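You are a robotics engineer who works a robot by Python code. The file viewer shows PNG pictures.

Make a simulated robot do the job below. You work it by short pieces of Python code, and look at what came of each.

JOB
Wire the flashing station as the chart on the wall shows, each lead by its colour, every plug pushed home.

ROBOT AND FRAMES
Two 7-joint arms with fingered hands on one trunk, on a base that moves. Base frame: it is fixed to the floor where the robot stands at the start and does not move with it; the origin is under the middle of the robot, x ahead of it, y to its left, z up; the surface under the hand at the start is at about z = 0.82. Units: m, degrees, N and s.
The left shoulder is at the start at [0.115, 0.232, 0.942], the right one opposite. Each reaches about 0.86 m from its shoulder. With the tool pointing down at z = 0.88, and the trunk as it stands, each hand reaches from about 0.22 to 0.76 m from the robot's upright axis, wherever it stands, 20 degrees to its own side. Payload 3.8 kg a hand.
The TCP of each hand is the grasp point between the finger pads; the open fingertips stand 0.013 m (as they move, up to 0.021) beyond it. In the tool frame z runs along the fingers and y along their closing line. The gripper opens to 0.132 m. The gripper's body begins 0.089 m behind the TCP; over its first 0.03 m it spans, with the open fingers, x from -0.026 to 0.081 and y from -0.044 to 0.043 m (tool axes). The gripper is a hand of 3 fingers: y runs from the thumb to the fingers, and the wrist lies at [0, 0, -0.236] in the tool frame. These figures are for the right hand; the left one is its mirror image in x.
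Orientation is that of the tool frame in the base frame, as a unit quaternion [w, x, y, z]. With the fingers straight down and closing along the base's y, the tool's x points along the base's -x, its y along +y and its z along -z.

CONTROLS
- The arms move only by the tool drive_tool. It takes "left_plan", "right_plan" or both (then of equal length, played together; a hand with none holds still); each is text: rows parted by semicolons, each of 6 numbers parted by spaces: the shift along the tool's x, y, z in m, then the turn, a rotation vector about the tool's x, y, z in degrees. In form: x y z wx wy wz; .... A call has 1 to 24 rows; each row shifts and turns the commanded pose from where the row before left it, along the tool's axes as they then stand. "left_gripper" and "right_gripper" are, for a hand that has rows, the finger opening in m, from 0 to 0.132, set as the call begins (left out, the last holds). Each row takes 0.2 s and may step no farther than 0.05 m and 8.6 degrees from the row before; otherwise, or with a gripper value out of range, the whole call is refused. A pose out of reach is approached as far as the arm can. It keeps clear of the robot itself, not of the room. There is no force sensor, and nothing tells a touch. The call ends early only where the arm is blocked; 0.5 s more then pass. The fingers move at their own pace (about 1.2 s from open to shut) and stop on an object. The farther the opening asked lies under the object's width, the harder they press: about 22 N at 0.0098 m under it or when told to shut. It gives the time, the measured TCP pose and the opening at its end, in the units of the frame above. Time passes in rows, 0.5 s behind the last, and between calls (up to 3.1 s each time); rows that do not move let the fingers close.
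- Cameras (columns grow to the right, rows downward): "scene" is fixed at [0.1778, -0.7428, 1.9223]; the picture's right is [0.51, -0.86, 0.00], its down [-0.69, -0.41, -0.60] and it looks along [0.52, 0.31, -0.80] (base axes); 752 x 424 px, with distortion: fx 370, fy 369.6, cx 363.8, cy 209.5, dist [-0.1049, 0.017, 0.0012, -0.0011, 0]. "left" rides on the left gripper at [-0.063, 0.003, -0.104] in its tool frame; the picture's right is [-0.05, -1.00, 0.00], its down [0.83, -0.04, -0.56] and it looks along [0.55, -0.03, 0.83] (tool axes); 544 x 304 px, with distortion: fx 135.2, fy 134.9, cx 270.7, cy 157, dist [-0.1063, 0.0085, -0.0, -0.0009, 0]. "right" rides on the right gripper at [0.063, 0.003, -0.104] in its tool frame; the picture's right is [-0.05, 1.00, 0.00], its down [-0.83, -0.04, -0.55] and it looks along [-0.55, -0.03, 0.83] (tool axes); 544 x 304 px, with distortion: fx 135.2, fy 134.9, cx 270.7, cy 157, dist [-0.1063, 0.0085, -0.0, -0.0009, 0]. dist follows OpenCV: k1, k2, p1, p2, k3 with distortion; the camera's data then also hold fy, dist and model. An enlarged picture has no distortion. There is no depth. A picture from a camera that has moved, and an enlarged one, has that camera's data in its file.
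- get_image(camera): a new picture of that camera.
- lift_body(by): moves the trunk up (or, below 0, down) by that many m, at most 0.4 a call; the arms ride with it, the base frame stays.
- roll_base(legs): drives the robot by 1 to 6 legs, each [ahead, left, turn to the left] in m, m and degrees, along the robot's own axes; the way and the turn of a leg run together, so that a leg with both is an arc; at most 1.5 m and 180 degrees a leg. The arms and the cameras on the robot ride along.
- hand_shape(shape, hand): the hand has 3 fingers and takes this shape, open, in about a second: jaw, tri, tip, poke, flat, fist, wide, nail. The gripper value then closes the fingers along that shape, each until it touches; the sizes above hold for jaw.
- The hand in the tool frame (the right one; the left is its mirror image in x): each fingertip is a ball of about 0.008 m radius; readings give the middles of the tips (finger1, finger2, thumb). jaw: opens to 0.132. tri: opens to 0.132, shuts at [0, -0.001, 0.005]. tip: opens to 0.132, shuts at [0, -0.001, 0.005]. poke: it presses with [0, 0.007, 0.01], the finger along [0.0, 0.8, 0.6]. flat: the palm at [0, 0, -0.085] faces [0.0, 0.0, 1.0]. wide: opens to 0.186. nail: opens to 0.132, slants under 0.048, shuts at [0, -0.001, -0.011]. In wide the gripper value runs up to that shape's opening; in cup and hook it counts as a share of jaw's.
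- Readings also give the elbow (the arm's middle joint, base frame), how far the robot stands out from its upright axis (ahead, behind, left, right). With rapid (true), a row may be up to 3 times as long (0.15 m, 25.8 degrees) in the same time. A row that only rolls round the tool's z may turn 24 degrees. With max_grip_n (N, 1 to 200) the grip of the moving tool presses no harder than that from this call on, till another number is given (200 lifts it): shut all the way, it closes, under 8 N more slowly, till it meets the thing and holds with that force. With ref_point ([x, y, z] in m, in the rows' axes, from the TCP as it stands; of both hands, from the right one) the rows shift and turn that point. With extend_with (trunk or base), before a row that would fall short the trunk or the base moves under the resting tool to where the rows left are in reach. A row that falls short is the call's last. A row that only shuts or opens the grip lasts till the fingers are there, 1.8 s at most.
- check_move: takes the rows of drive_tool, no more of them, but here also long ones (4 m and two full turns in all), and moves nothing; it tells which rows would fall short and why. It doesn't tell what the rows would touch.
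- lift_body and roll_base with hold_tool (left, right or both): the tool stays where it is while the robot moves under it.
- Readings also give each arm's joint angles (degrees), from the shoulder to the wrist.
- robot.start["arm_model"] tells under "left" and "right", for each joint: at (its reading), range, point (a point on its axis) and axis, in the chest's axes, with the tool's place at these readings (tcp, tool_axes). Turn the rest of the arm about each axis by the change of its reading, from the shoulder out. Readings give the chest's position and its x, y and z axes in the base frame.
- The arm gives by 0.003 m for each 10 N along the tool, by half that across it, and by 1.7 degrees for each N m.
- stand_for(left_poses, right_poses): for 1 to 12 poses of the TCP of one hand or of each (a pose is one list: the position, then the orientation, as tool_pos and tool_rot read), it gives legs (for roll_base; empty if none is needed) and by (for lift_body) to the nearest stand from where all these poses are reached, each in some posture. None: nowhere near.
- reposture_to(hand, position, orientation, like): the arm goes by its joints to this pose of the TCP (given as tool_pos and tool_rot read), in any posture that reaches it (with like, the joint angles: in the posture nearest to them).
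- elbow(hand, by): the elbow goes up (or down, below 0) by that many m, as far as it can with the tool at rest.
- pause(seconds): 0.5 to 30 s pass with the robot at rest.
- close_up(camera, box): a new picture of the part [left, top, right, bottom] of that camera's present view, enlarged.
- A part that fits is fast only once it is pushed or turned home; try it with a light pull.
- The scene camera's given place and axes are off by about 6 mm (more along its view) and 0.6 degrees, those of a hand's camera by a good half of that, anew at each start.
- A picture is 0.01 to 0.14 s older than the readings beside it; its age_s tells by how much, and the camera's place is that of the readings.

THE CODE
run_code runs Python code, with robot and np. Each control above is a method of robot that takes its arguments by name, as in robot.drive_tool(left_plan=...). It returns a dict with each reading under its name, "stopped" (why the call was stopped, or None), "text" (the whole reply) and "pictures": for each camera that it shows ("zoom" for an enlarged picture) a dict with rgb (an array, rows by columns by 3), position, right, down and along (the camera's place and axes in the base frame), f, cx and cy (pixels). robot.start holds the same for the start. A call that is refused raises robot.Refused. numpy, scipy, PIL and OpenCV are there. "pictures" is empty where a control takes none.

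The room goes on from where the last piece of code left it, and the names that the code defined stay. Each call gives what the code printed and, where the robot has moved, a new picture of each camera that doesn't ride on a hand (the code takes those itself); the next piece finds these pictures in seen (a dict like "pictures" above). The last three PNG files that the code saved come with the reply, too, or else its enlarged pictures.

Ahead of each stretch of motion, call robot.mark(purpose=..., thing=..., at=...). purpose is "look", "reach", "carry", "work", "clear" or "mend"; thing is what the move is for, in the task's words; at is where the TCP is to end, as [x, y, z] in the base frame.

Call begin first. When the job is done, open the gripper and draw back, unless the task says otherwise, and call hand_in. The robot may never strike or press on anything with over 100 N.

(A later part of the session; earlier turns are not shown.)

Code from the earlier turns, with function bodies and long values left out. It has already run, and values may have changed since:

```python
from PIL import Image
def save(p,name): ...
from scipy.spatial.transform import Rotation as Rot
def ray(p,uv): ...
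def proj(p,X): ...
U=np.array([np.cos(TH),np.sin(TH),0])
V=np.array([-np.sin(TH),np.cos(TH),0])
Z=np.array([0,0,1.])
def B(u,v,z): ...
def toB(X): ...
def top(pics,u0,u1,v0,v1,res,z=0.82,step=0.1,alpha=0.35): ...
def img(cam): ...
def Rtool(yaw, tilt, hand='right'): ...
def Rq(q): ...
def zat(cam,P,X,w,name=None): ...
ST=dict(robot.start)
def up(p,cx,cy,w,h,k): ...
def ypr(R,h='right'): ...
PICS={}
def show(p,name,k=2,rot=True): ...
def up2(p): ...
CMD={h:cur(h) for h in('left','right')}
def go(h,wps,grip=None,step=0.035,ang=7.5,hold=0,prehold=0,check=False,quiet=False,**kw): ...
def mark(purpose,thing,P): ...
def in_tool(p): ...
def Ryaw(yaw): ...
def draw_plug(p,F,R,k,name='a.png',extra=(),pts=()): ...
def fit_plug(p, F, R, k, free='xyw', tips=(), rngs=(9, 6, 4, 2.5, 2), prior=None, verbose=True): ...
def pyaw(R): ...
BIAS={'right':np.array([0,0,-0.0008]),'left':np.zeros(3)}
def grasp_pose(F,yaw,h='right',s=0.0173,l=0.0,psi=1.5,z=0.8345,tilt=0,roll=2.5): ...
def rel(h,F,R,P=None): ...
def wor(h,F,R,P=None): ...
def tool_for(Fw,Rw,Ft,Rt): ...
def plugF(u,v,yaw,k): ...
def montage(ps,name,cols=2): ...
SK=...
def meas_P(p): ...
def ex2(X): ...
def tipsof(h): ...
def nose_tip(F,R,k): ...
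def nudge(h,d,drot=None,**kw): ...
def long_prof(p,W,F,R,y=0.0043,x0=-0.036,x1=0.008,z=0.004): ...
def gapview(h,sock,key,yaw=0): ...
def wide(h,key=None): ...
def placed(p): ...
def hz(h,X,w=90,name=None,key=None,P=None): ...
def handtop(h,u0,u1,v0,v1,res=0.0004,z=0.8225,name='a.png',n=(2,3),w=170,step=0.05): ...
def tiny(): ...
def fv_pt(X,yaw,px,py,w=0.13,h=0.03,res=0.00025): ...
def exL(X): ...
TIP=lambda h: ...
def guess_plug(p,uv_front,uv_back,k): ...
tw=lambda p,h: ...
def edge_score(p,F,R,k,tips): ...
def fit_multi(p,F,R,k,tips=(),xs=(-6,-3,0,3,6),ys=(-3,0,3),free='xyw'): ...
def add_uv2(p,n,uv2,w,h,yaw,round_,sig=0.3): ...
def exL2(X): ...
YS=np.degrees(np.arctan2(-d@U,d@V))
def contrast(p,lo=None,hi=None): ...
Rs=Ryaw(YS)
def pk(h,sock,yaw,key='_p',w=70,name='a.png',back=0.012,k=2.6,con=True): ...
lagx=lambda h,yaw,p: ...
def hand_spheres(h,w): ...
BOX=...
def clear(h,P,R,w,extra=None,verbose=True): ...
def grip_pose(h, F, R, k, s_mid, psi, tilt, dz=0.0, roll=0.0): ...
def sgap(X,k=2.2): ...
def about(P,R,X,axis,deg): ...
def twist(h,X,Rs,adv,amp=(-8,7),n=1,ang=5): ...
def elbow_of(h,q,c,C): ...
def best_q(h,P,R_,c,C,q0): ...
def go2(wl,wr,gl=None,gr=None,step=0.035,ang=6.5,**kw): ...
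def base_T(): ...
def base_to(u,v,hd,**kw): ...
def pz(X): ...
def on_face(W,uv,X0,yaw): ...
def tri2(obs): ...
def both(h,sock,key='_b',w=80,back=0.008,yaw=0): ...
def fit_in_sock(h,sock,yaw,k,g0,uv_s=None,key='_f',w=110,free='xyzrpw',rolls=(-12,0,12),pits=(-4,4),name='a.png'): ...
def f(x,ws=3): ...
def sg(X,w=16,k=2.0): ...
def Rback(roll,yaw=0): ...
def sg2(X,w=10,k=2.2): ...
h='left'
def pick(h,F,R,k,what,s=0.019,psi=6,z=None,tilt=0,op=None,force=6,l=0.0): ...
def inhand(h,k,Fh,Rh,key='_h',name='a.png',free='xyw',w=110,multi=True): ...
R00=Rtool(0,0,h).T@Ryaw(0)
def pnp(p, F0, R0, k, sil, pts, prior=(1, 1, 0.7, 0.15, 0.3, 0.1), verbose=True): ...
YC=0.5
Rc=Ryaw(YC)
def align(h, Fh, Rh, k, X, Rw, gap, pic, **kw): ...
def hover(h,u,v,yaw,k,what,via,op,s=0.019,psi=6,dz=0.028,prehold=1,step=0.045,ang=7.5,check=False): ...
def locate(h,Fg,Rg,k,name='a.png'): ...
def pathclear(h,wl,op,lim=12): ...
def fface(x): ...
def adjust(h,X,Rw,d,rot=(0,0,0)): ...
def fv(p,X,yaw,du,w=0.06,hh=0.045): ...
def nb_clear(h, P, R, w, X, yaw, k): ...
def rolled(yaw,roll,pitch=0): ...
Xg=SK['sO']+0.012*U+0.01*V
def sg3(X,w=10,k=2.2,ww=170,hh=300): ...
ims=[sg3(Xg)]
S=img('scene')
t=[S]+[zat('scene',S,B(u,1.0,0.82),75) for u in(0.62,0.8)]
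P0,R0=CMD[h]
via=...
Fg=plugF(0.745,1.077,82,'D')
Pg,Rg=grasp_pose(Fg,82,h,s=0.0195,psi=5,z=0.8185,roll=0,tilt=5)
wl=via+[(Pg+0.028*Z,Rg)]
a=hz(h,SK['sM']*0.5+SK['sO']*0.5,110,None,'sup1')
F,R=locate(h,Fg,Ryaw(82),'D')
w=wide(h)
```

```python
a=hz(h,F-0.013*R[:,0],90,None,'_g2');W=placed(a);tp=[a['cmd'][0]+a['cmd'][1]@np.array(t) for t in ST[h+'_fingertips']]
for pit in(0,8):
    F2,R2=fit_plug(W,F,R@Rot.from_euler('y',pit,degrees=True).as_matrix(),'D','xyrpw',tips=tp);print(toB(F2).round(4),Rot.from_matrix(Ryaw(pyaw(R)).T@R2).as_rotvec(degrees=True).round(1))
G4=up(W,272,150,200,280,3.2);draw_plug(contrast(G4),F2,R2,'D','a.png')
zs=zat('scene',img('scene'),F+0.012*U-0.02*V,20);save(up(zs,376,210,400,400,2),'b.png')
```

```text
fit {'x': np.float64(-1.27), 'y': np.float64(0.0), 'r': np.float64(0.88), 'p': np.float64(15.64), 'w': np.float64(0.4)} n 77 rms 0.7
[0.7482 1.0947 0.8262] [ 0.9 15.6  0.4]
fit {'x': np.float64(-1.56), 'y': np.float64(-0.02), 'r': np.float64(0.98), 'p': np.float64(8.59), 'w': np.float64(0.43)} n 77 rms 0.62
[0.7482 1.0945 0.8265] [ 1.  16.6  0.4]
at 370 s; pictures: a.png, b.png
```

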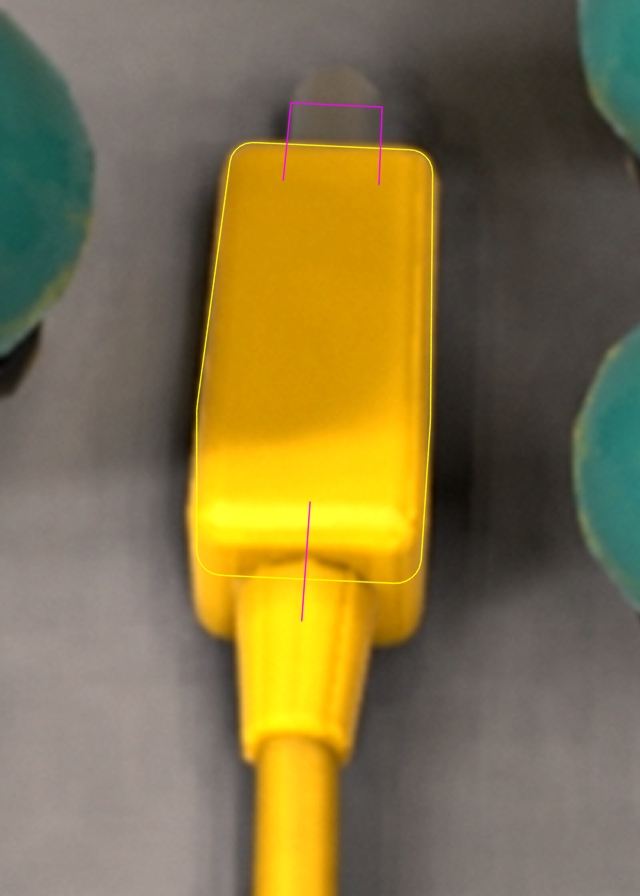

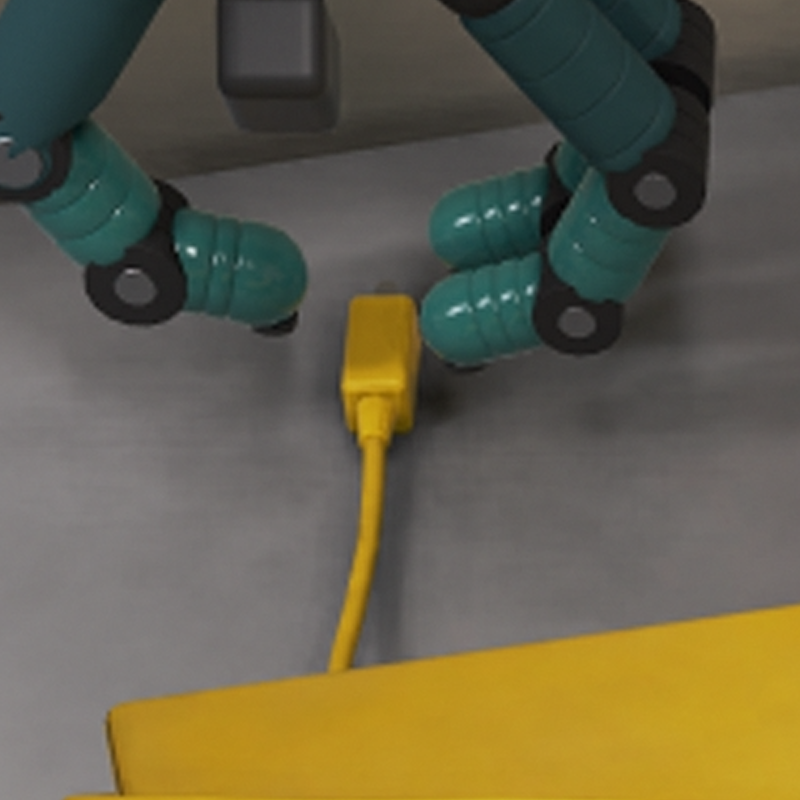

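```python
pick(h,F,R,'D','yellow lead, second plug',s=0.0205,psi=5,z=0.820,tilt=3)
Fh,Rh=rel(h,F,R);Fh=Fh+np.array([-0.0014,0,-0.002])
P0,R0=CMD[h];mark('carry','yellow lead, second plug',SK['cP']-0.045*U)
go(h,[(P0+0.008*Z,R0),(P0+0.016*Z,R0),(P0+0.03*Z-0.004*V,R0)],step=0.025,quiet=True)
a=hz(h,TIP(h),110,None,'_h');Fh,Rh=fit_plug(in_tool(a),Fh,Rh,'D','xyw',tips=tipsof(h));print((Fh*1e3).round(1),Rot.from_matrix(R00.T@Rh).as_rotvec(degrees=True).round(1))
A4=up(in_tool(PICS['_h']),260,135,240,240,4);draw_plug(contrast(A4),Fh,Rh,'D','a.png')
Pt,Rt=tool_for(SK['cP']-(0.009+0.014)*Rc[:,0],rolled(YC,-11),Fh,Rh);print(toB(Pt),ypr(Rt,h))
Ph,_=tool_for(SK['cP']-0.0005*Rc[:,0],rolled(YC,-11),Fh,Rh);print(nb_clear(h,Ph,Rt,0.009,SK['cL'],YC,'A'));clear(h,Ph,Rt,0.009)
wl=[(B(0.75,1.03,0.93),Rtool(62,3,h)),(B(0.79,0.90,1.02),Rtool(35,3,h)),(B(0.85,0.72,1.05),Rtool(10,2,h)),(B(0.84,0.62,1.0),Rtool(-2,2,h)),(B(0.785,0.64,0.93),Rt),(Pt-BIAS[h]+0.03*Z-0.003*U,Rt),(Pt-BIAS[h],Rt)]
pathclear(h,wl,0.010);go(h,wl,step=0.04,ang=6.5,check=True)
```

```text
{}
left [0.7433 1.0752 0.8172] [72.68  2.64 -0.29] w 0.0208 q [80, 92, -74, 40, 111, -78, -59]
   off cmd mm [ 0.2 -0.8 -2.8] deg [-0.43 -0.17 -0.06]
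[[-11.7, 11.2, -10.8], [11.9, 11.7, -9.9], [0.0, -14.4, -10.7]]
fit {'x': np.float64(0.19), 'y': np.float64(1.46), 'w': np.float64(0.55)} n 40 rms 0.39
[19.5 -3.3 -8.7] [0.1 3.  5.5]
[0.77614388 0.64410825 0.85200458] [ -5.15222543   4.15211948 -10.94781373]
2.2
{'computer': (np.float64(1.6), [12.0, 12.0, -11.0])}
22 every row is in reach
left fingertips at the last pose, as now bent (base frame): [[0.989, -0.097, 0.864], [1.005, -0.115, 0.865], [1.014, -0.092, 0.861]]
at 377 s; pictures: scene, a.png
```

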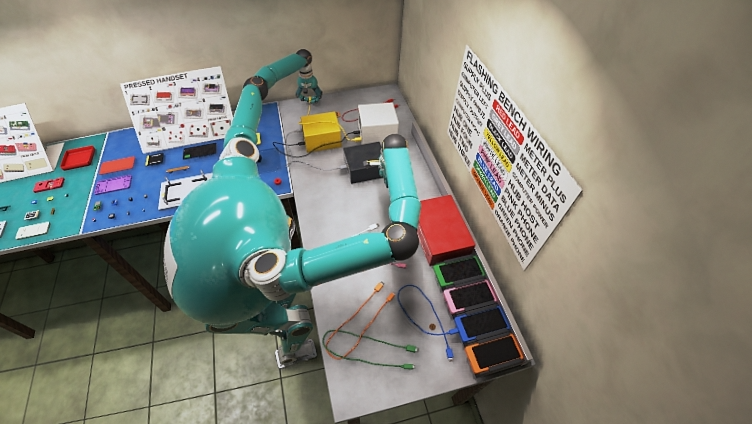

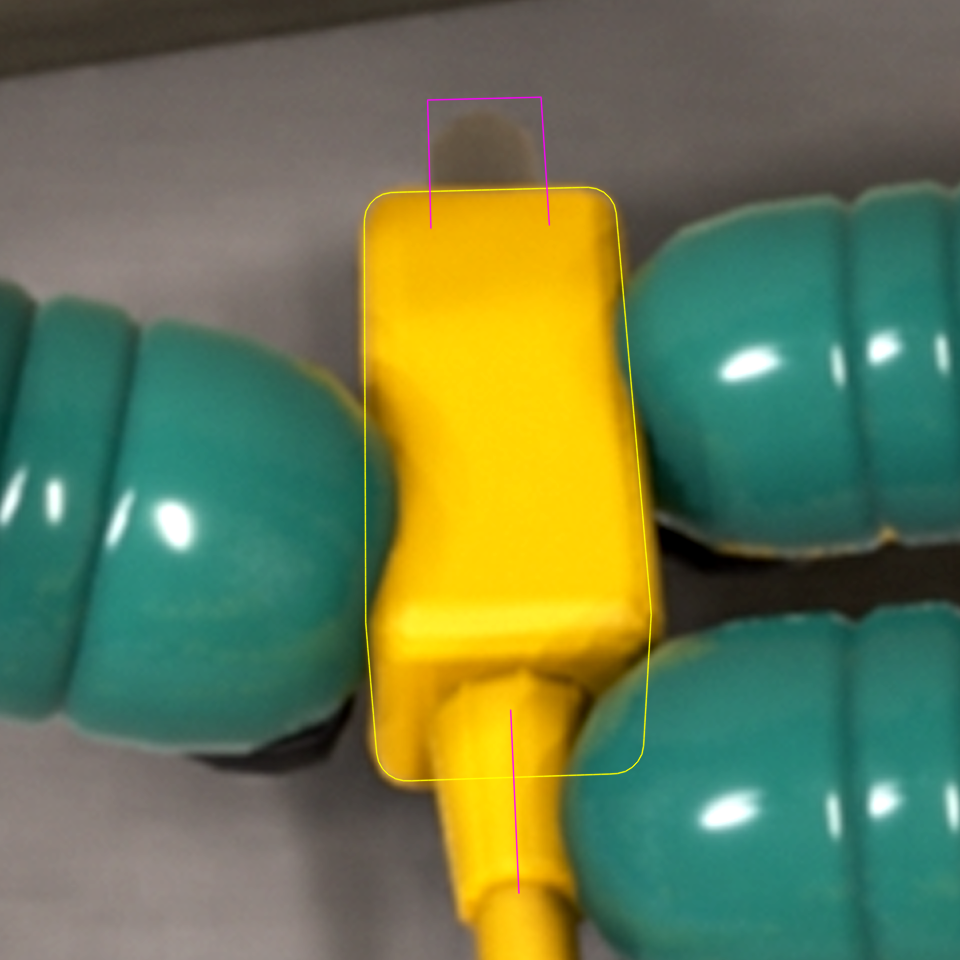

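```python
go(h,wl[:3],step=0.04,ang=6.5)
zs=zat('scene',img('scene'),B(0.74,0.78,0.9),130,'c.png')
w=wide(h);show(w,'b.png',rot=False)
```

```text
left [0.8513 0.7196 1.0455] [ 9.86  1.99 -0.2 ] w 0.0065 q [113, 87, -57, 92, 104, -110, -53]
   off cmd mm [ 1.3 -0.4 -4.5] deg [-0.2  -0.03 -0.14]
at 384 s; pictures: scene, c.png, b.png
```

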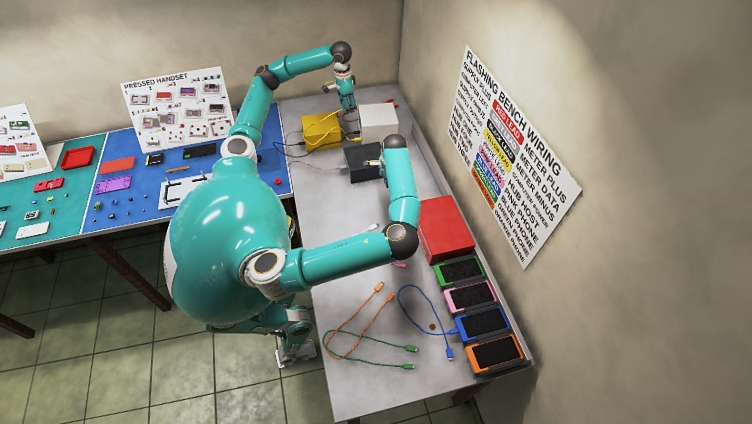

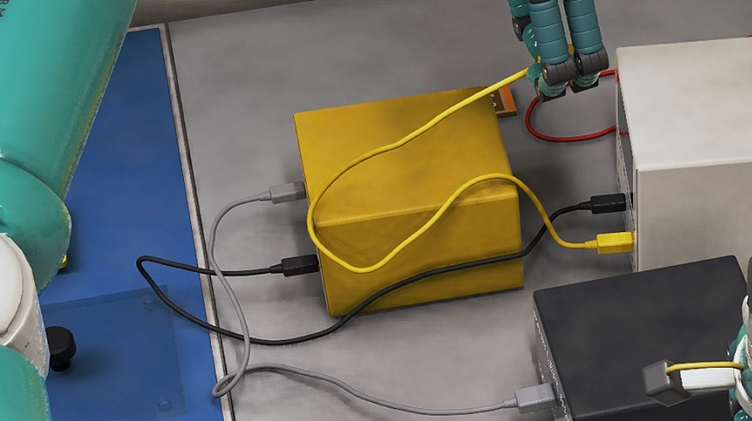

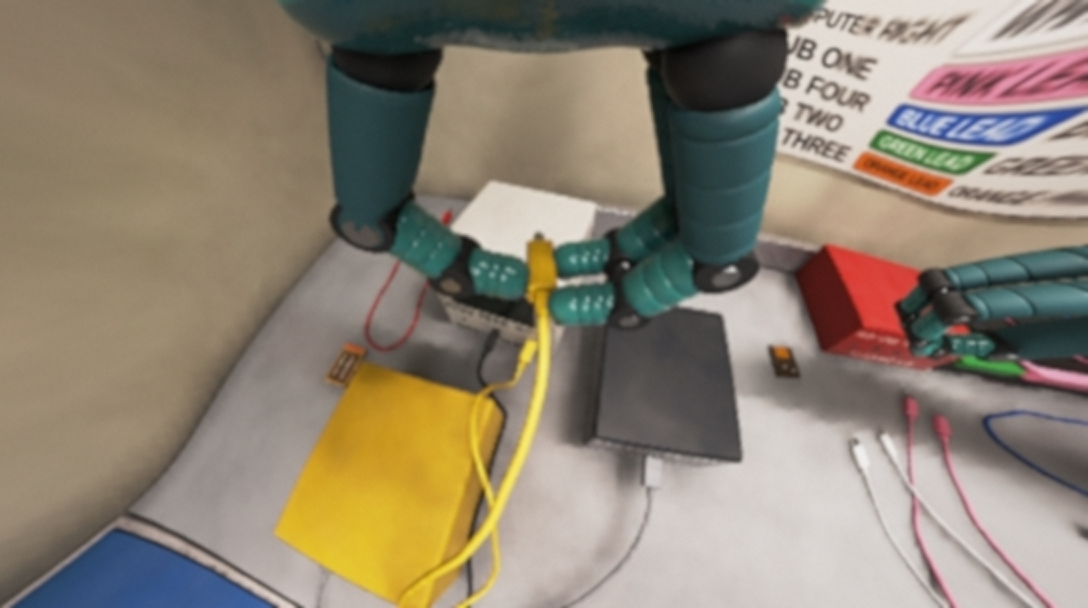

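```python
go(h,wl[3:],step=0.04,ang=6.5)
a=hz(h,SK['cP']-0.012*U+0.006*Z,130,None,'p0');show(contrast(a),'a.png',rot=False)
a=hz(h,TIP(h),110,None,'_h');A4=up(in_tool(a),260,135,240,240,4)
Fh,Rh=fit_plug(in_tool(a),Fh,Rh,'D','xyw',tips=tipsof(h));print((Fh*1e3).round(1),Rot.from_matrix(R00.T@Rh).as_rotvec(degrees=True).round(1))
draw_plug(contrast(A4),Fh,Rh,'D','b.png')
zs=zat('scene',img('scene'),B(0.76,0.70,0.87),120,'c.png')
```

```text
left [0.7758 0.6451 0.8535] [ -5.36   4.24 -11.12] w 0.0065 q [85, 100, -60, 123, 104, -71, -59]
   off cmd mm [ 0.7  0.9 -0. ] deg [-0.18 -0.06 -0.19]
fit {'x': np.float64(0.31), 'y': np.float64(-0.63), 'w': np.float64(-0.47)} n 45 rms 0.46
[19.8 -2.7 -8.6] [0.1 3.  5.1]
at 393 s; pictures: scene, a.png, b.png, c.png
```

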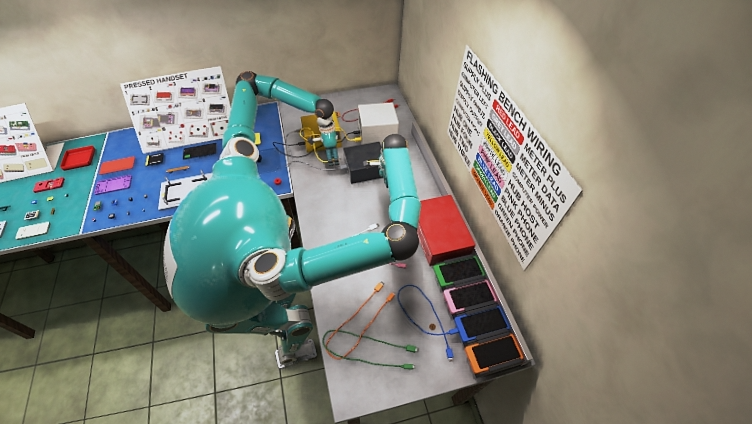

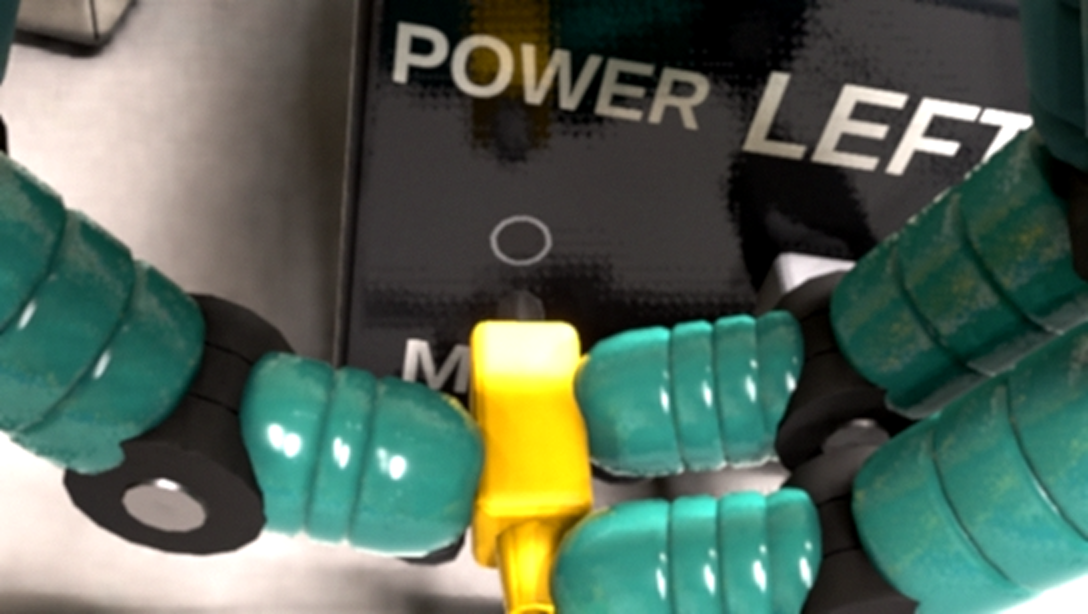

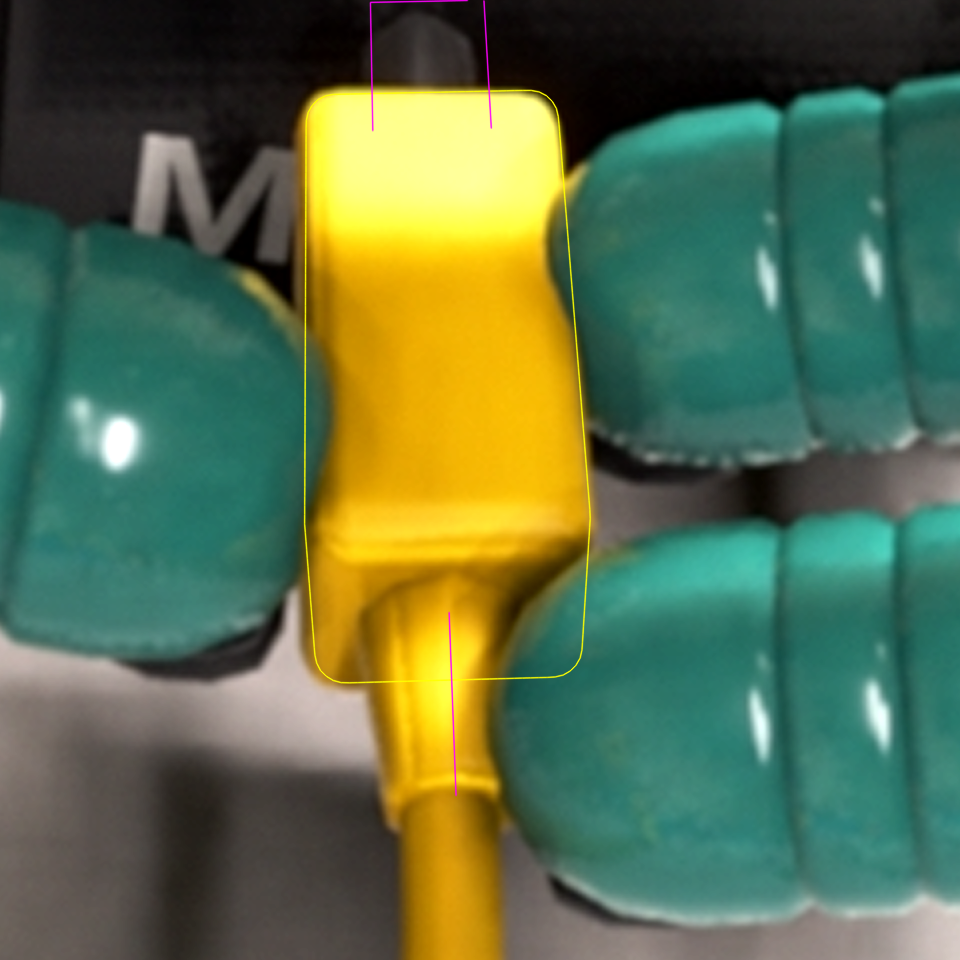

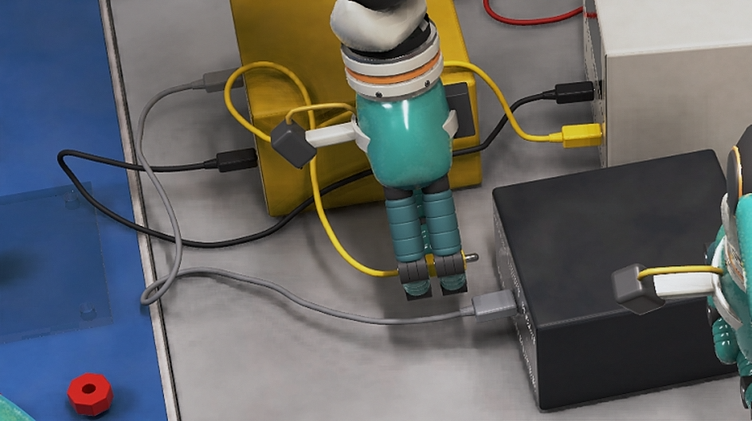

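```python
sil=[(340,90),(520,91),(297,150),(296,270),(303,620),(558,130),(580,400),(590,510),(340,686)]
pts=[((9,0,1.8),(416,11)),((-35.2,0,0),(448,812))]
Fh,Rh=pnp(A4,Fh,Rh,'D',sil,pts,prior=(1,1,1.2,0.1,0.2,0.1));print((Fh*1e3).round(1),Rot.from_matrix(R00.T@Rh).as_rotvec(degrees=True).round(1))
Wo=placed(up2(PICS['p0']));Xs=on_face(Wo,(521,240),SK['cP'],YC);print('sock',(Rc.T@(Xs-SK['cP'])*1e3).round(1))
Fw,Rw=wor(h,Fh,Rh,PICS['p0']['cmd']);print('nose-sock',(Rc.T@(nose_tip(Fw,Rw,'D')-Xs)*1e3).round(1),Rot.from_matrix(Rc.T@Rw).as_rotvec(degrees=True).round(1))
# the pin's mirror image in the glossy face gives the gap
def mirror_gap(W,uv_real,uv_refl,Xface,yaw,Xnear):
    n=Ryaw(yaw)[:,0];o,d1=ray(W,uv_real);_,d2=ray(W,uv_refl);t1=(Xnear-o)@d1;X1=o+t1*d1
    A=np.stack([d2,-n],1);t=np.linalg.lstsq(A,X1-o,rcond=None)[0];return t[1]/2*1e3,X1+n*t[1]/2
g,Xf=mirror_gap(Wo,(520,303),(515,143),Xs,YC,nose_tip(Fw,Rw,'D'));print(g,(Rc.T@(Xf-Xs)*1e3).round(1))
zs=zat('scene',img('scene'),SK['cP']-0.0*U,20);Zs=up(zs,376,210,400,300,2);print(proj(Zs,Xs).round(0),proj(Zs,SK['cL']).round(0),proj(Zs,nose_tip(Fw,Rw,'D')).round(0))
save(contrast(Zs),'a.png')
```

```text
pnp [-0.9  0.5  1.   2.6 -0.5  0.4] rms 0.61
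[18.9 -3.1 -9.7] [2.8 2.7 5.4]
sock [-0.  -1.1 -1.1]
nose-sock [-14.6   1.1   2.3] [-8.5 -0.6 -0.2]
16.319065883572062 [1.6 1.1 2.1]
[405. 311.] [462. 495.] [309. 313.]
at 396 s; pictures: a.png
```

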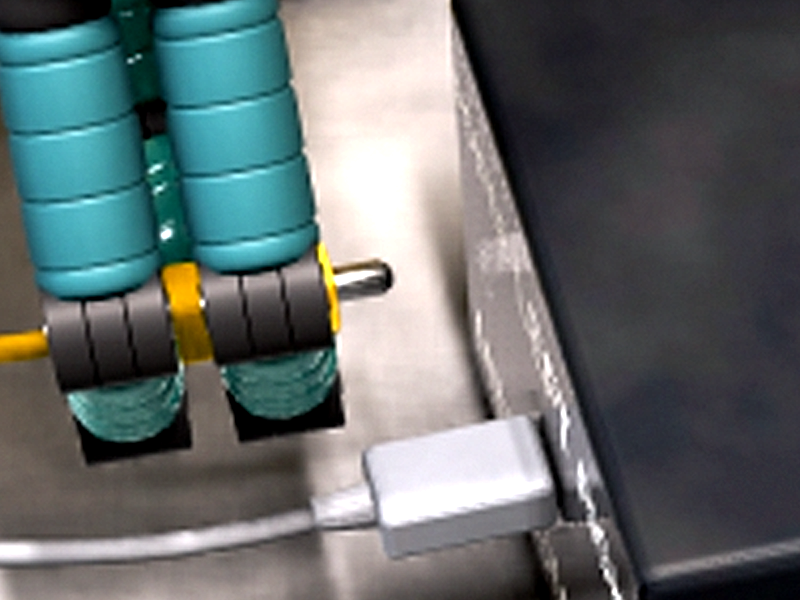

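```python
PICS['pref']=PICS['p0']
align(h,Fh,Rh,'D',Xs,rolled(YC,-8.5,0),0.0015,PICS['p0'])
SK['cP']=Xs
a=both(h,'cP',w=80,back=0.008,yaw=YC)
```

```text
move [13.  -0.9 -2.1] [-0.   0.6  0.3] {'computer': (np.float64(1.2), [12.0, 13.0, -11.0])}
left [0.7883 0.6454 0.8526] [ -4.79   3.71 -10.98] w 0.0065 q [85, 97, -60, 120, 104, -72, -59]
   off cmd mm [0.1 2.2 1.1] deg [ 0.01 -0.22  0.1 ]
lag 0.9 [-0.8  1.2  1. ] [[-12.1, 10.0, -11.2], [12.2, 10.8, -9.3], [0.2, -13.0, -12.4]]
at 401 s; pictures: scene, a.png
```

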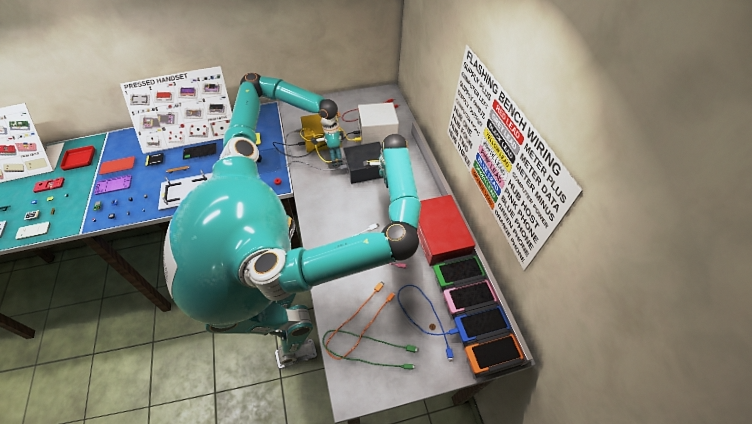

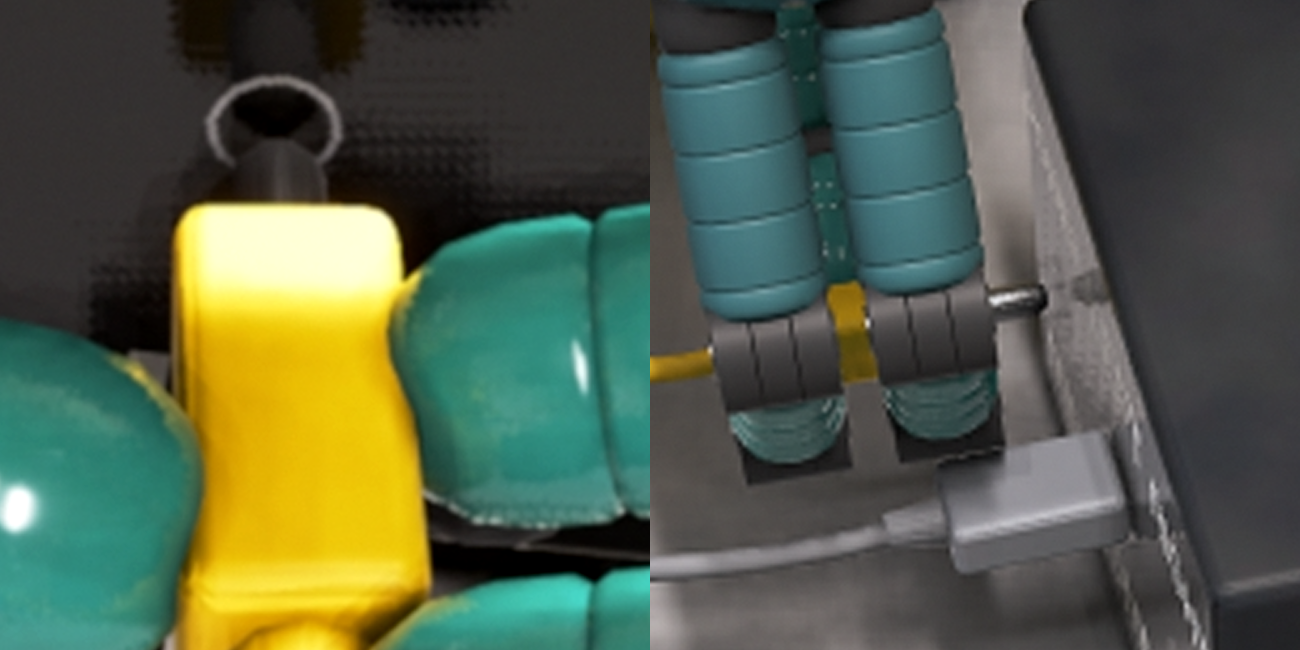

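```python
mark('work','push yellow plug into COMPUTER POWER',CMD[h][0]+0.012*U)
P0,R0=CMD[h];d=0.0004*Z+0.0003*V
go(h,[(P0+d+0.002*Rc[:,0],R0),(P0+d+0.007*Rc[:,0],R0)],step=0.0025,quiet=True)
a=both(h,'cP',w=80,back=0.008,yaw=YC)
```

```text
lag 1.8 [-2.2  0.3  2.2] [[-12.1, 10.0, -11.2], [12.2, 10.8, -9.3], [0.2, -13.0, -12.4]]
at 406 s; pictures: scene, a.png
```

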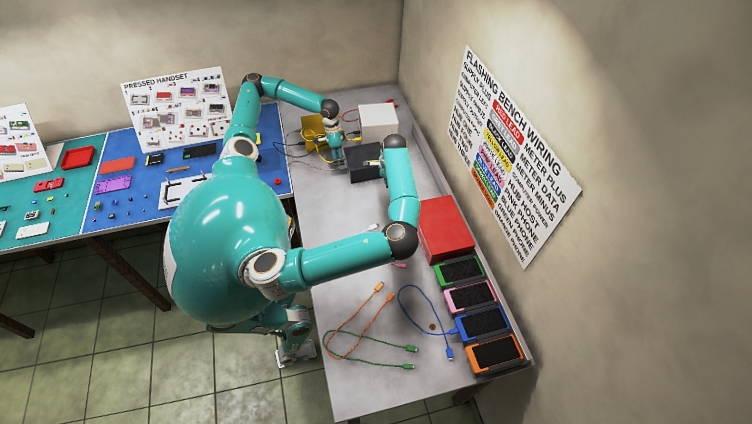

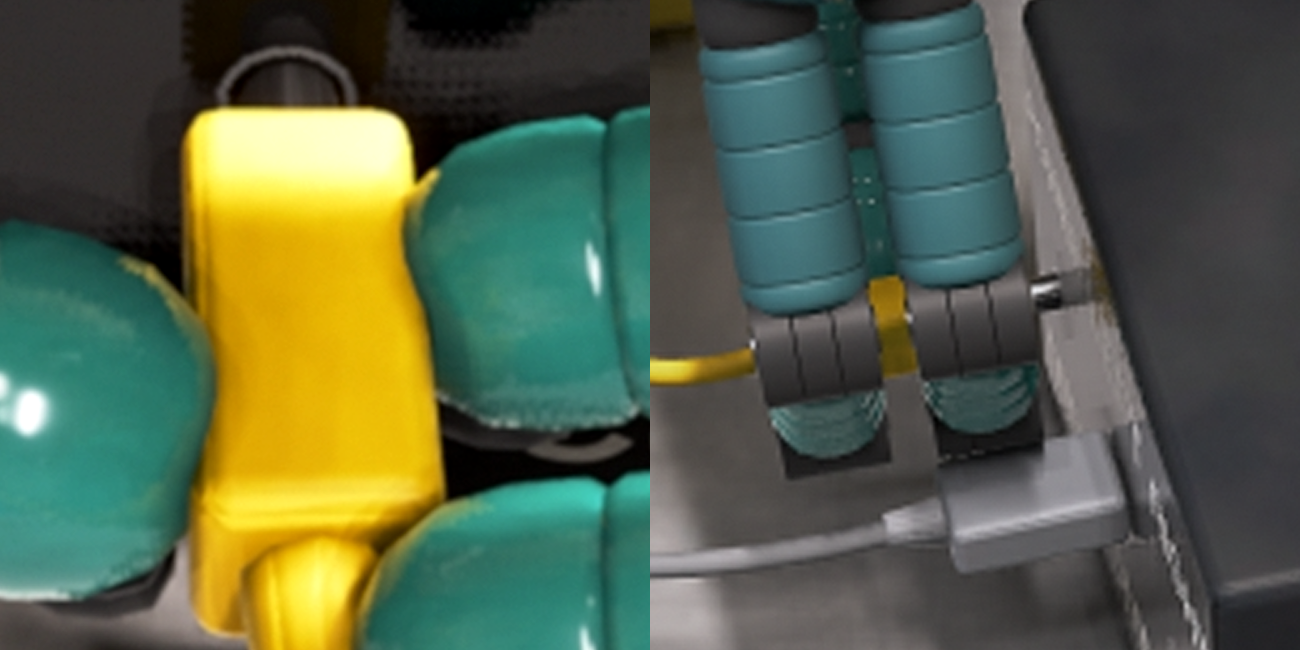

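```python
go(h,[(CMD[h][0]+0.0065*Rc[:,0],CMD[h][1])],grip=0.0,max_grip_n=18,prehold=1,step=0.003,quiet=True)
a=both(h,'cP',w=80,back=0.008,yaw=YC)
```

```text
lag 1.2 [-1.3  1.8  0.3] [[-12.0, 8.7, -12.7], [11.6, 9.9, -10.8], [0.2, -13.0, -12.4]]
at 412 s; pictures: scene, a.png
```

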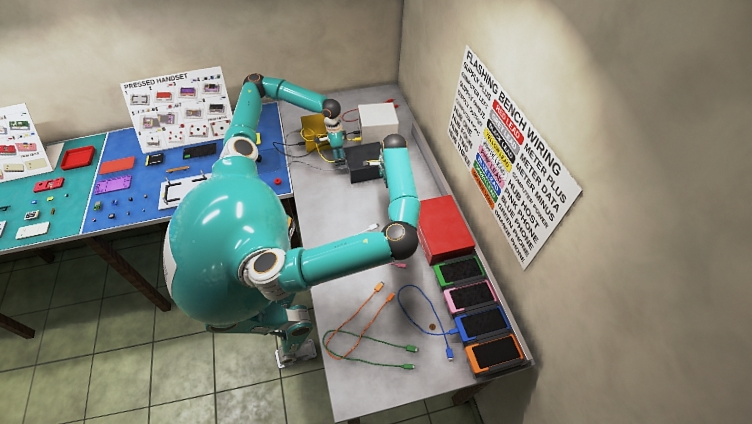

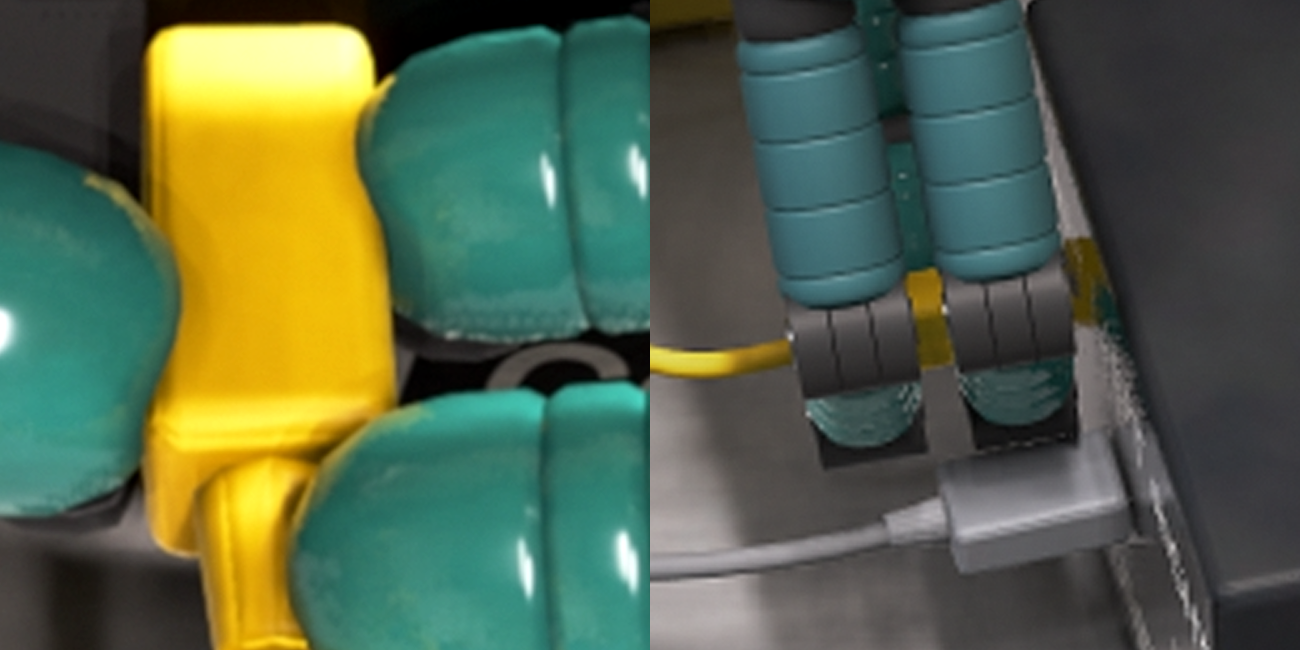

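```python
Xv=SK['cP']+0.012*Z
b0=hz(h,Xv,150,None,'c4')
nudge(h,0.002*Rc[:,0],quiet=True);b=hz(h,Xv,150,None,'c5');print(round(lagx(h,0,b)*1e3,1))
mark('work','light pull on yellow plug',CMD[h][0]-0.005*U)
nudge(h,-0.005*Rc[:,0],step=0.003,quiet=True)
b2=hz(h,Xv,150,None,'c6');print(round(lagx(h,0,b2)*1e3,1))
montage([fv(PICS['pref'],Xv,YC,0),fv(b0,Xv,YC,2.5),fv(b,Xv,YC,4.5),fv(b2,Xv,YC,-0.3)],'b.png',2)
```

```text
3.6
-0.8
at 419 s; pictures: scene, b.png
```

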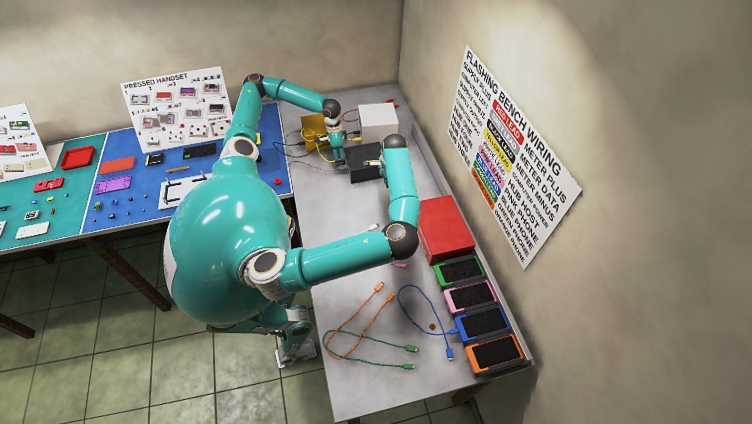

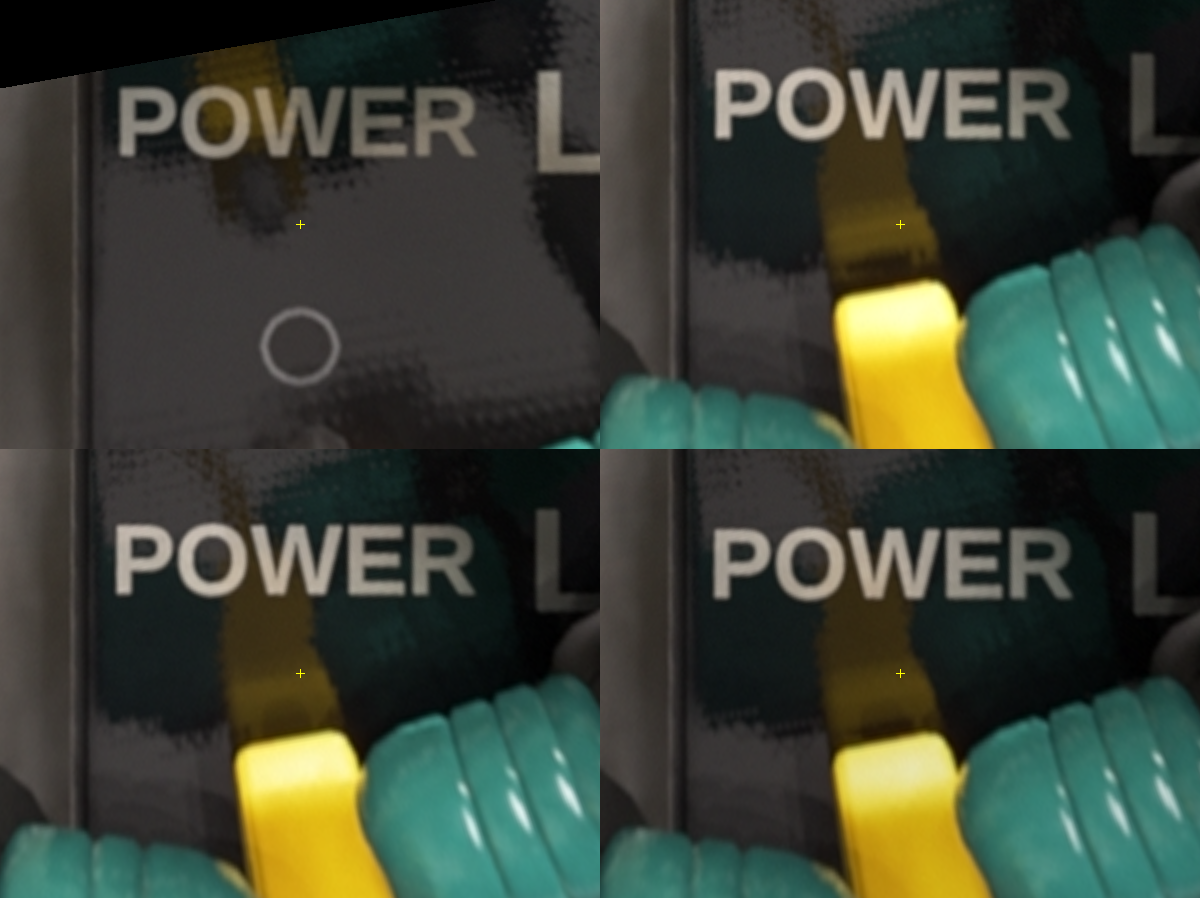

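```python
for k_ in('cR','cL','cP'):SK[k_]=SK[k_]+0.0005*U
BOX['meter']=(B(0.6785,0.824,0),-0.8,0.152,0.131,0.914)
P0,R0=CMD[h]
Ph=B(0.872,0.940,0.848);Rp=Rtool(97,0,h)
wl=[(P0+0.008*Z-0.002*U+0.001*V,R0),(P0+0.04*Z-0.006*U+0.006*V,R0),(P0+0.11*Z-0.0*U+0.015*V,Rtool(0,3,h)),(B(0.85,0.78,1.03),Rtool(35,0,h)),(B(0.868,0.92,0.99),Rtool(80,0,h)),(Ph+0.07*Z,Rp),(Ph,Rp)]
clear(h,Ph-0.03*Z,Rp,0.02);pathclear(h,wl[2:],0.02,8);go(h,wl,step=0.045,ang=8.3,check=True)
```

```text
{}
[0.799 0.659 0.962] 0.33 {'computer': (np.float64(0.4), [12.0, 22.0, -13.0])}
20 every row is in reach
left fingertips at the last pose, as now bent (base frame): [[1.282, 0.021, 0.858], [1.298, 0.039, 0.857], [1.272, 0.044, 0.858]]
at 422 s; pictures: scene
```

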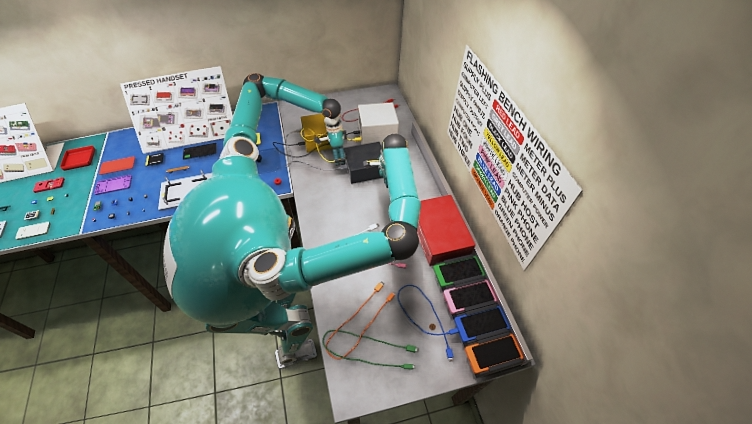

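```python
wl[2]=(P0+0.11*Z-0.008*U+0.005*V,Rtool(-2,3,h))
mark('clear','yellow second plug',wl[2][0])
go(h,wl[:3],grip=0.020,prehold=1,step=0.045,ang=8.3,quiet=True)
zs=zat('scene',img('scene'),B(0.76,0.72,0.9),120,'c.png')
```

```text
at 426 s; pictures: scene, c.png
```

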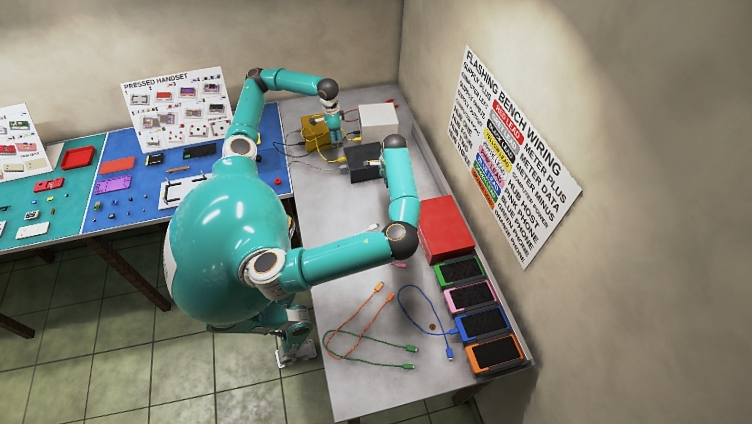

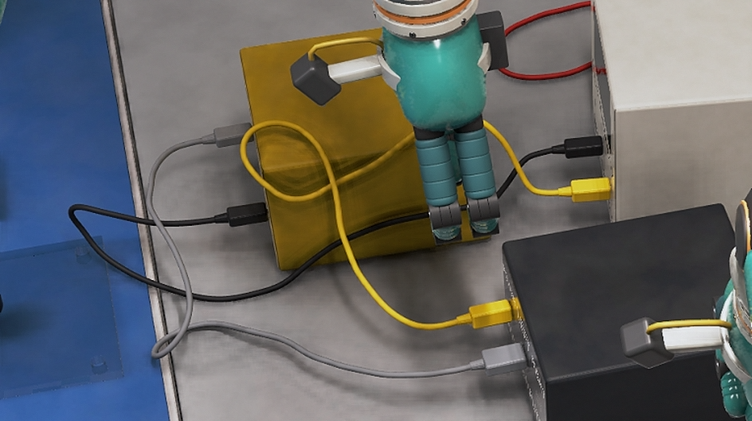

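```python
mark('reach','red lead (cord loop)',Ph-0.03*Z)
go(h,wl[3:],step=0.045,ang=8.3)
ps=handtop(h,0.78,1.0,0.85,1.08,res=0.0003,z=0.8225,name='a.png',n=(2,2))
w=wide(h);show(w,'b.png',rot=False)
```

```text
left [0.8706 0.9395 0.8444] [96.68 -0.2  -0.16] w 0.0203 q [90, 83, -63, 53, 95, -88, -10]
   off cmd mm [-1.4 -0.5 -3.6] deg [-0.18 -0.18 -0.32]
at 435 s; pictures: scene, a.png, b.png
```

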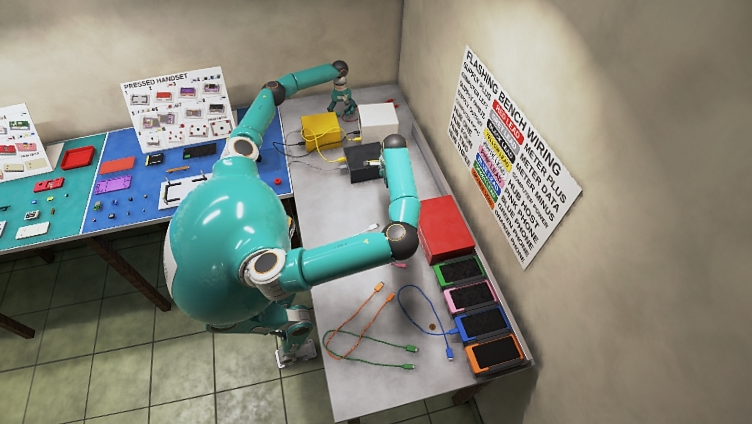

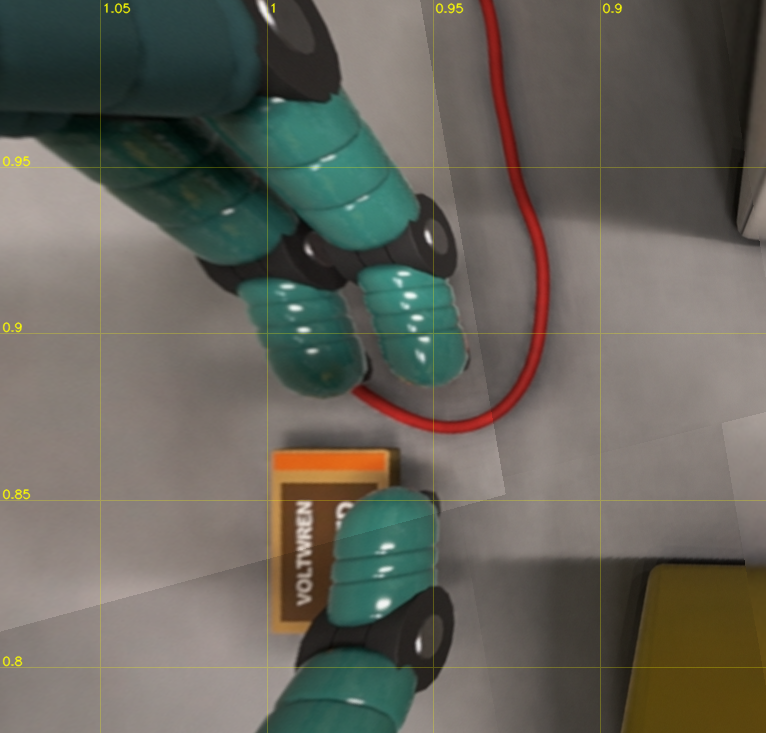

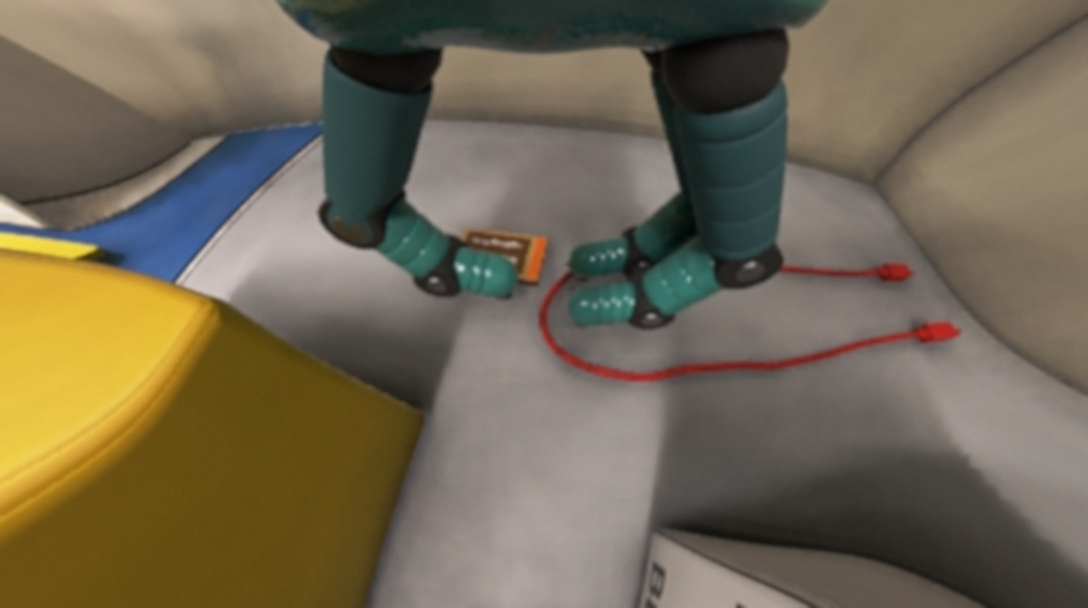

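```python
Pp=B(0.8735,0.939,0.8205)-np.r_[BIAS[h][:2],0];Rp=Rtool(99,0,h)
go(h,[(Pp+0.011*Z,Rp),(Pp,Rp)],step=0.025)
go(h,[],grip=0.0,hold=1,max_grip_n=14,quiet=True)
mark('carry','red lead (draw it into reach)',B(0.485,1.005,0.829))
go(h,[(Pp+0.008*Z,Rp),(Pp+0.016*Z+0.002*U,Rp),(Pp+0.035*Z+0.003*U,Rp)],quiet=True);print(np.round(np.array(ST[h+'_fingertips'])*1e3,1).tolist())
a=hz(h,TIP(h),200,None,'_h');show(a,'a.png',rot=False)
def Rlean(yaw,az,deg): # tool leaning its wrist back against the bench direction az
    return Rot.from_rotvec(-Ryaw(az)[:,1]*np.radians(deg)).as_matrix()@Rtool(yaw,0,'left')
wl=[(B(0.885,0.955,0.94),Rlean(97,50,8)),(B(0.87,1.01,1.01),Rlean(92,50,22)),(B(0.80,1.07,1.01),Rlean(88,58,24))]
wl2=[(B(0.68,1.085,0.985),Rlean(82,68,14)),(B(0.56,1.05,0.90),Rlean(60,78,4)),(B(0.49,1.008,0.84),Rtool(43,0,h)),(B(0.485,1.004,0.83),Rtool(42,0,h))]
go(h,wl+wl2,step=0.035,check=True)
```

```text
left [0.8732 0.9383 0.8178] [98.99 -0.26 -0.26] w 0.0203 q [89, 82, -67, 53, 98, -84, -8]
   off cmd mm [ 0.7 -0.8 -2.7] deg [-0.21 -0.29 -0.01]
[[-11.9, 3.2, -10.7], [12.0, 3.8, -10.3], [0.2, -7.0, -12.0]]
22 every row is in reach
left fingertips at the last pose, as now bent (base frame): [[1.045, 0.355, 0.837], [1.069, 0.353, 0.837], [1.057, 0.364, 0.839]]
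at 444 s; pictures: scene, a.png
```

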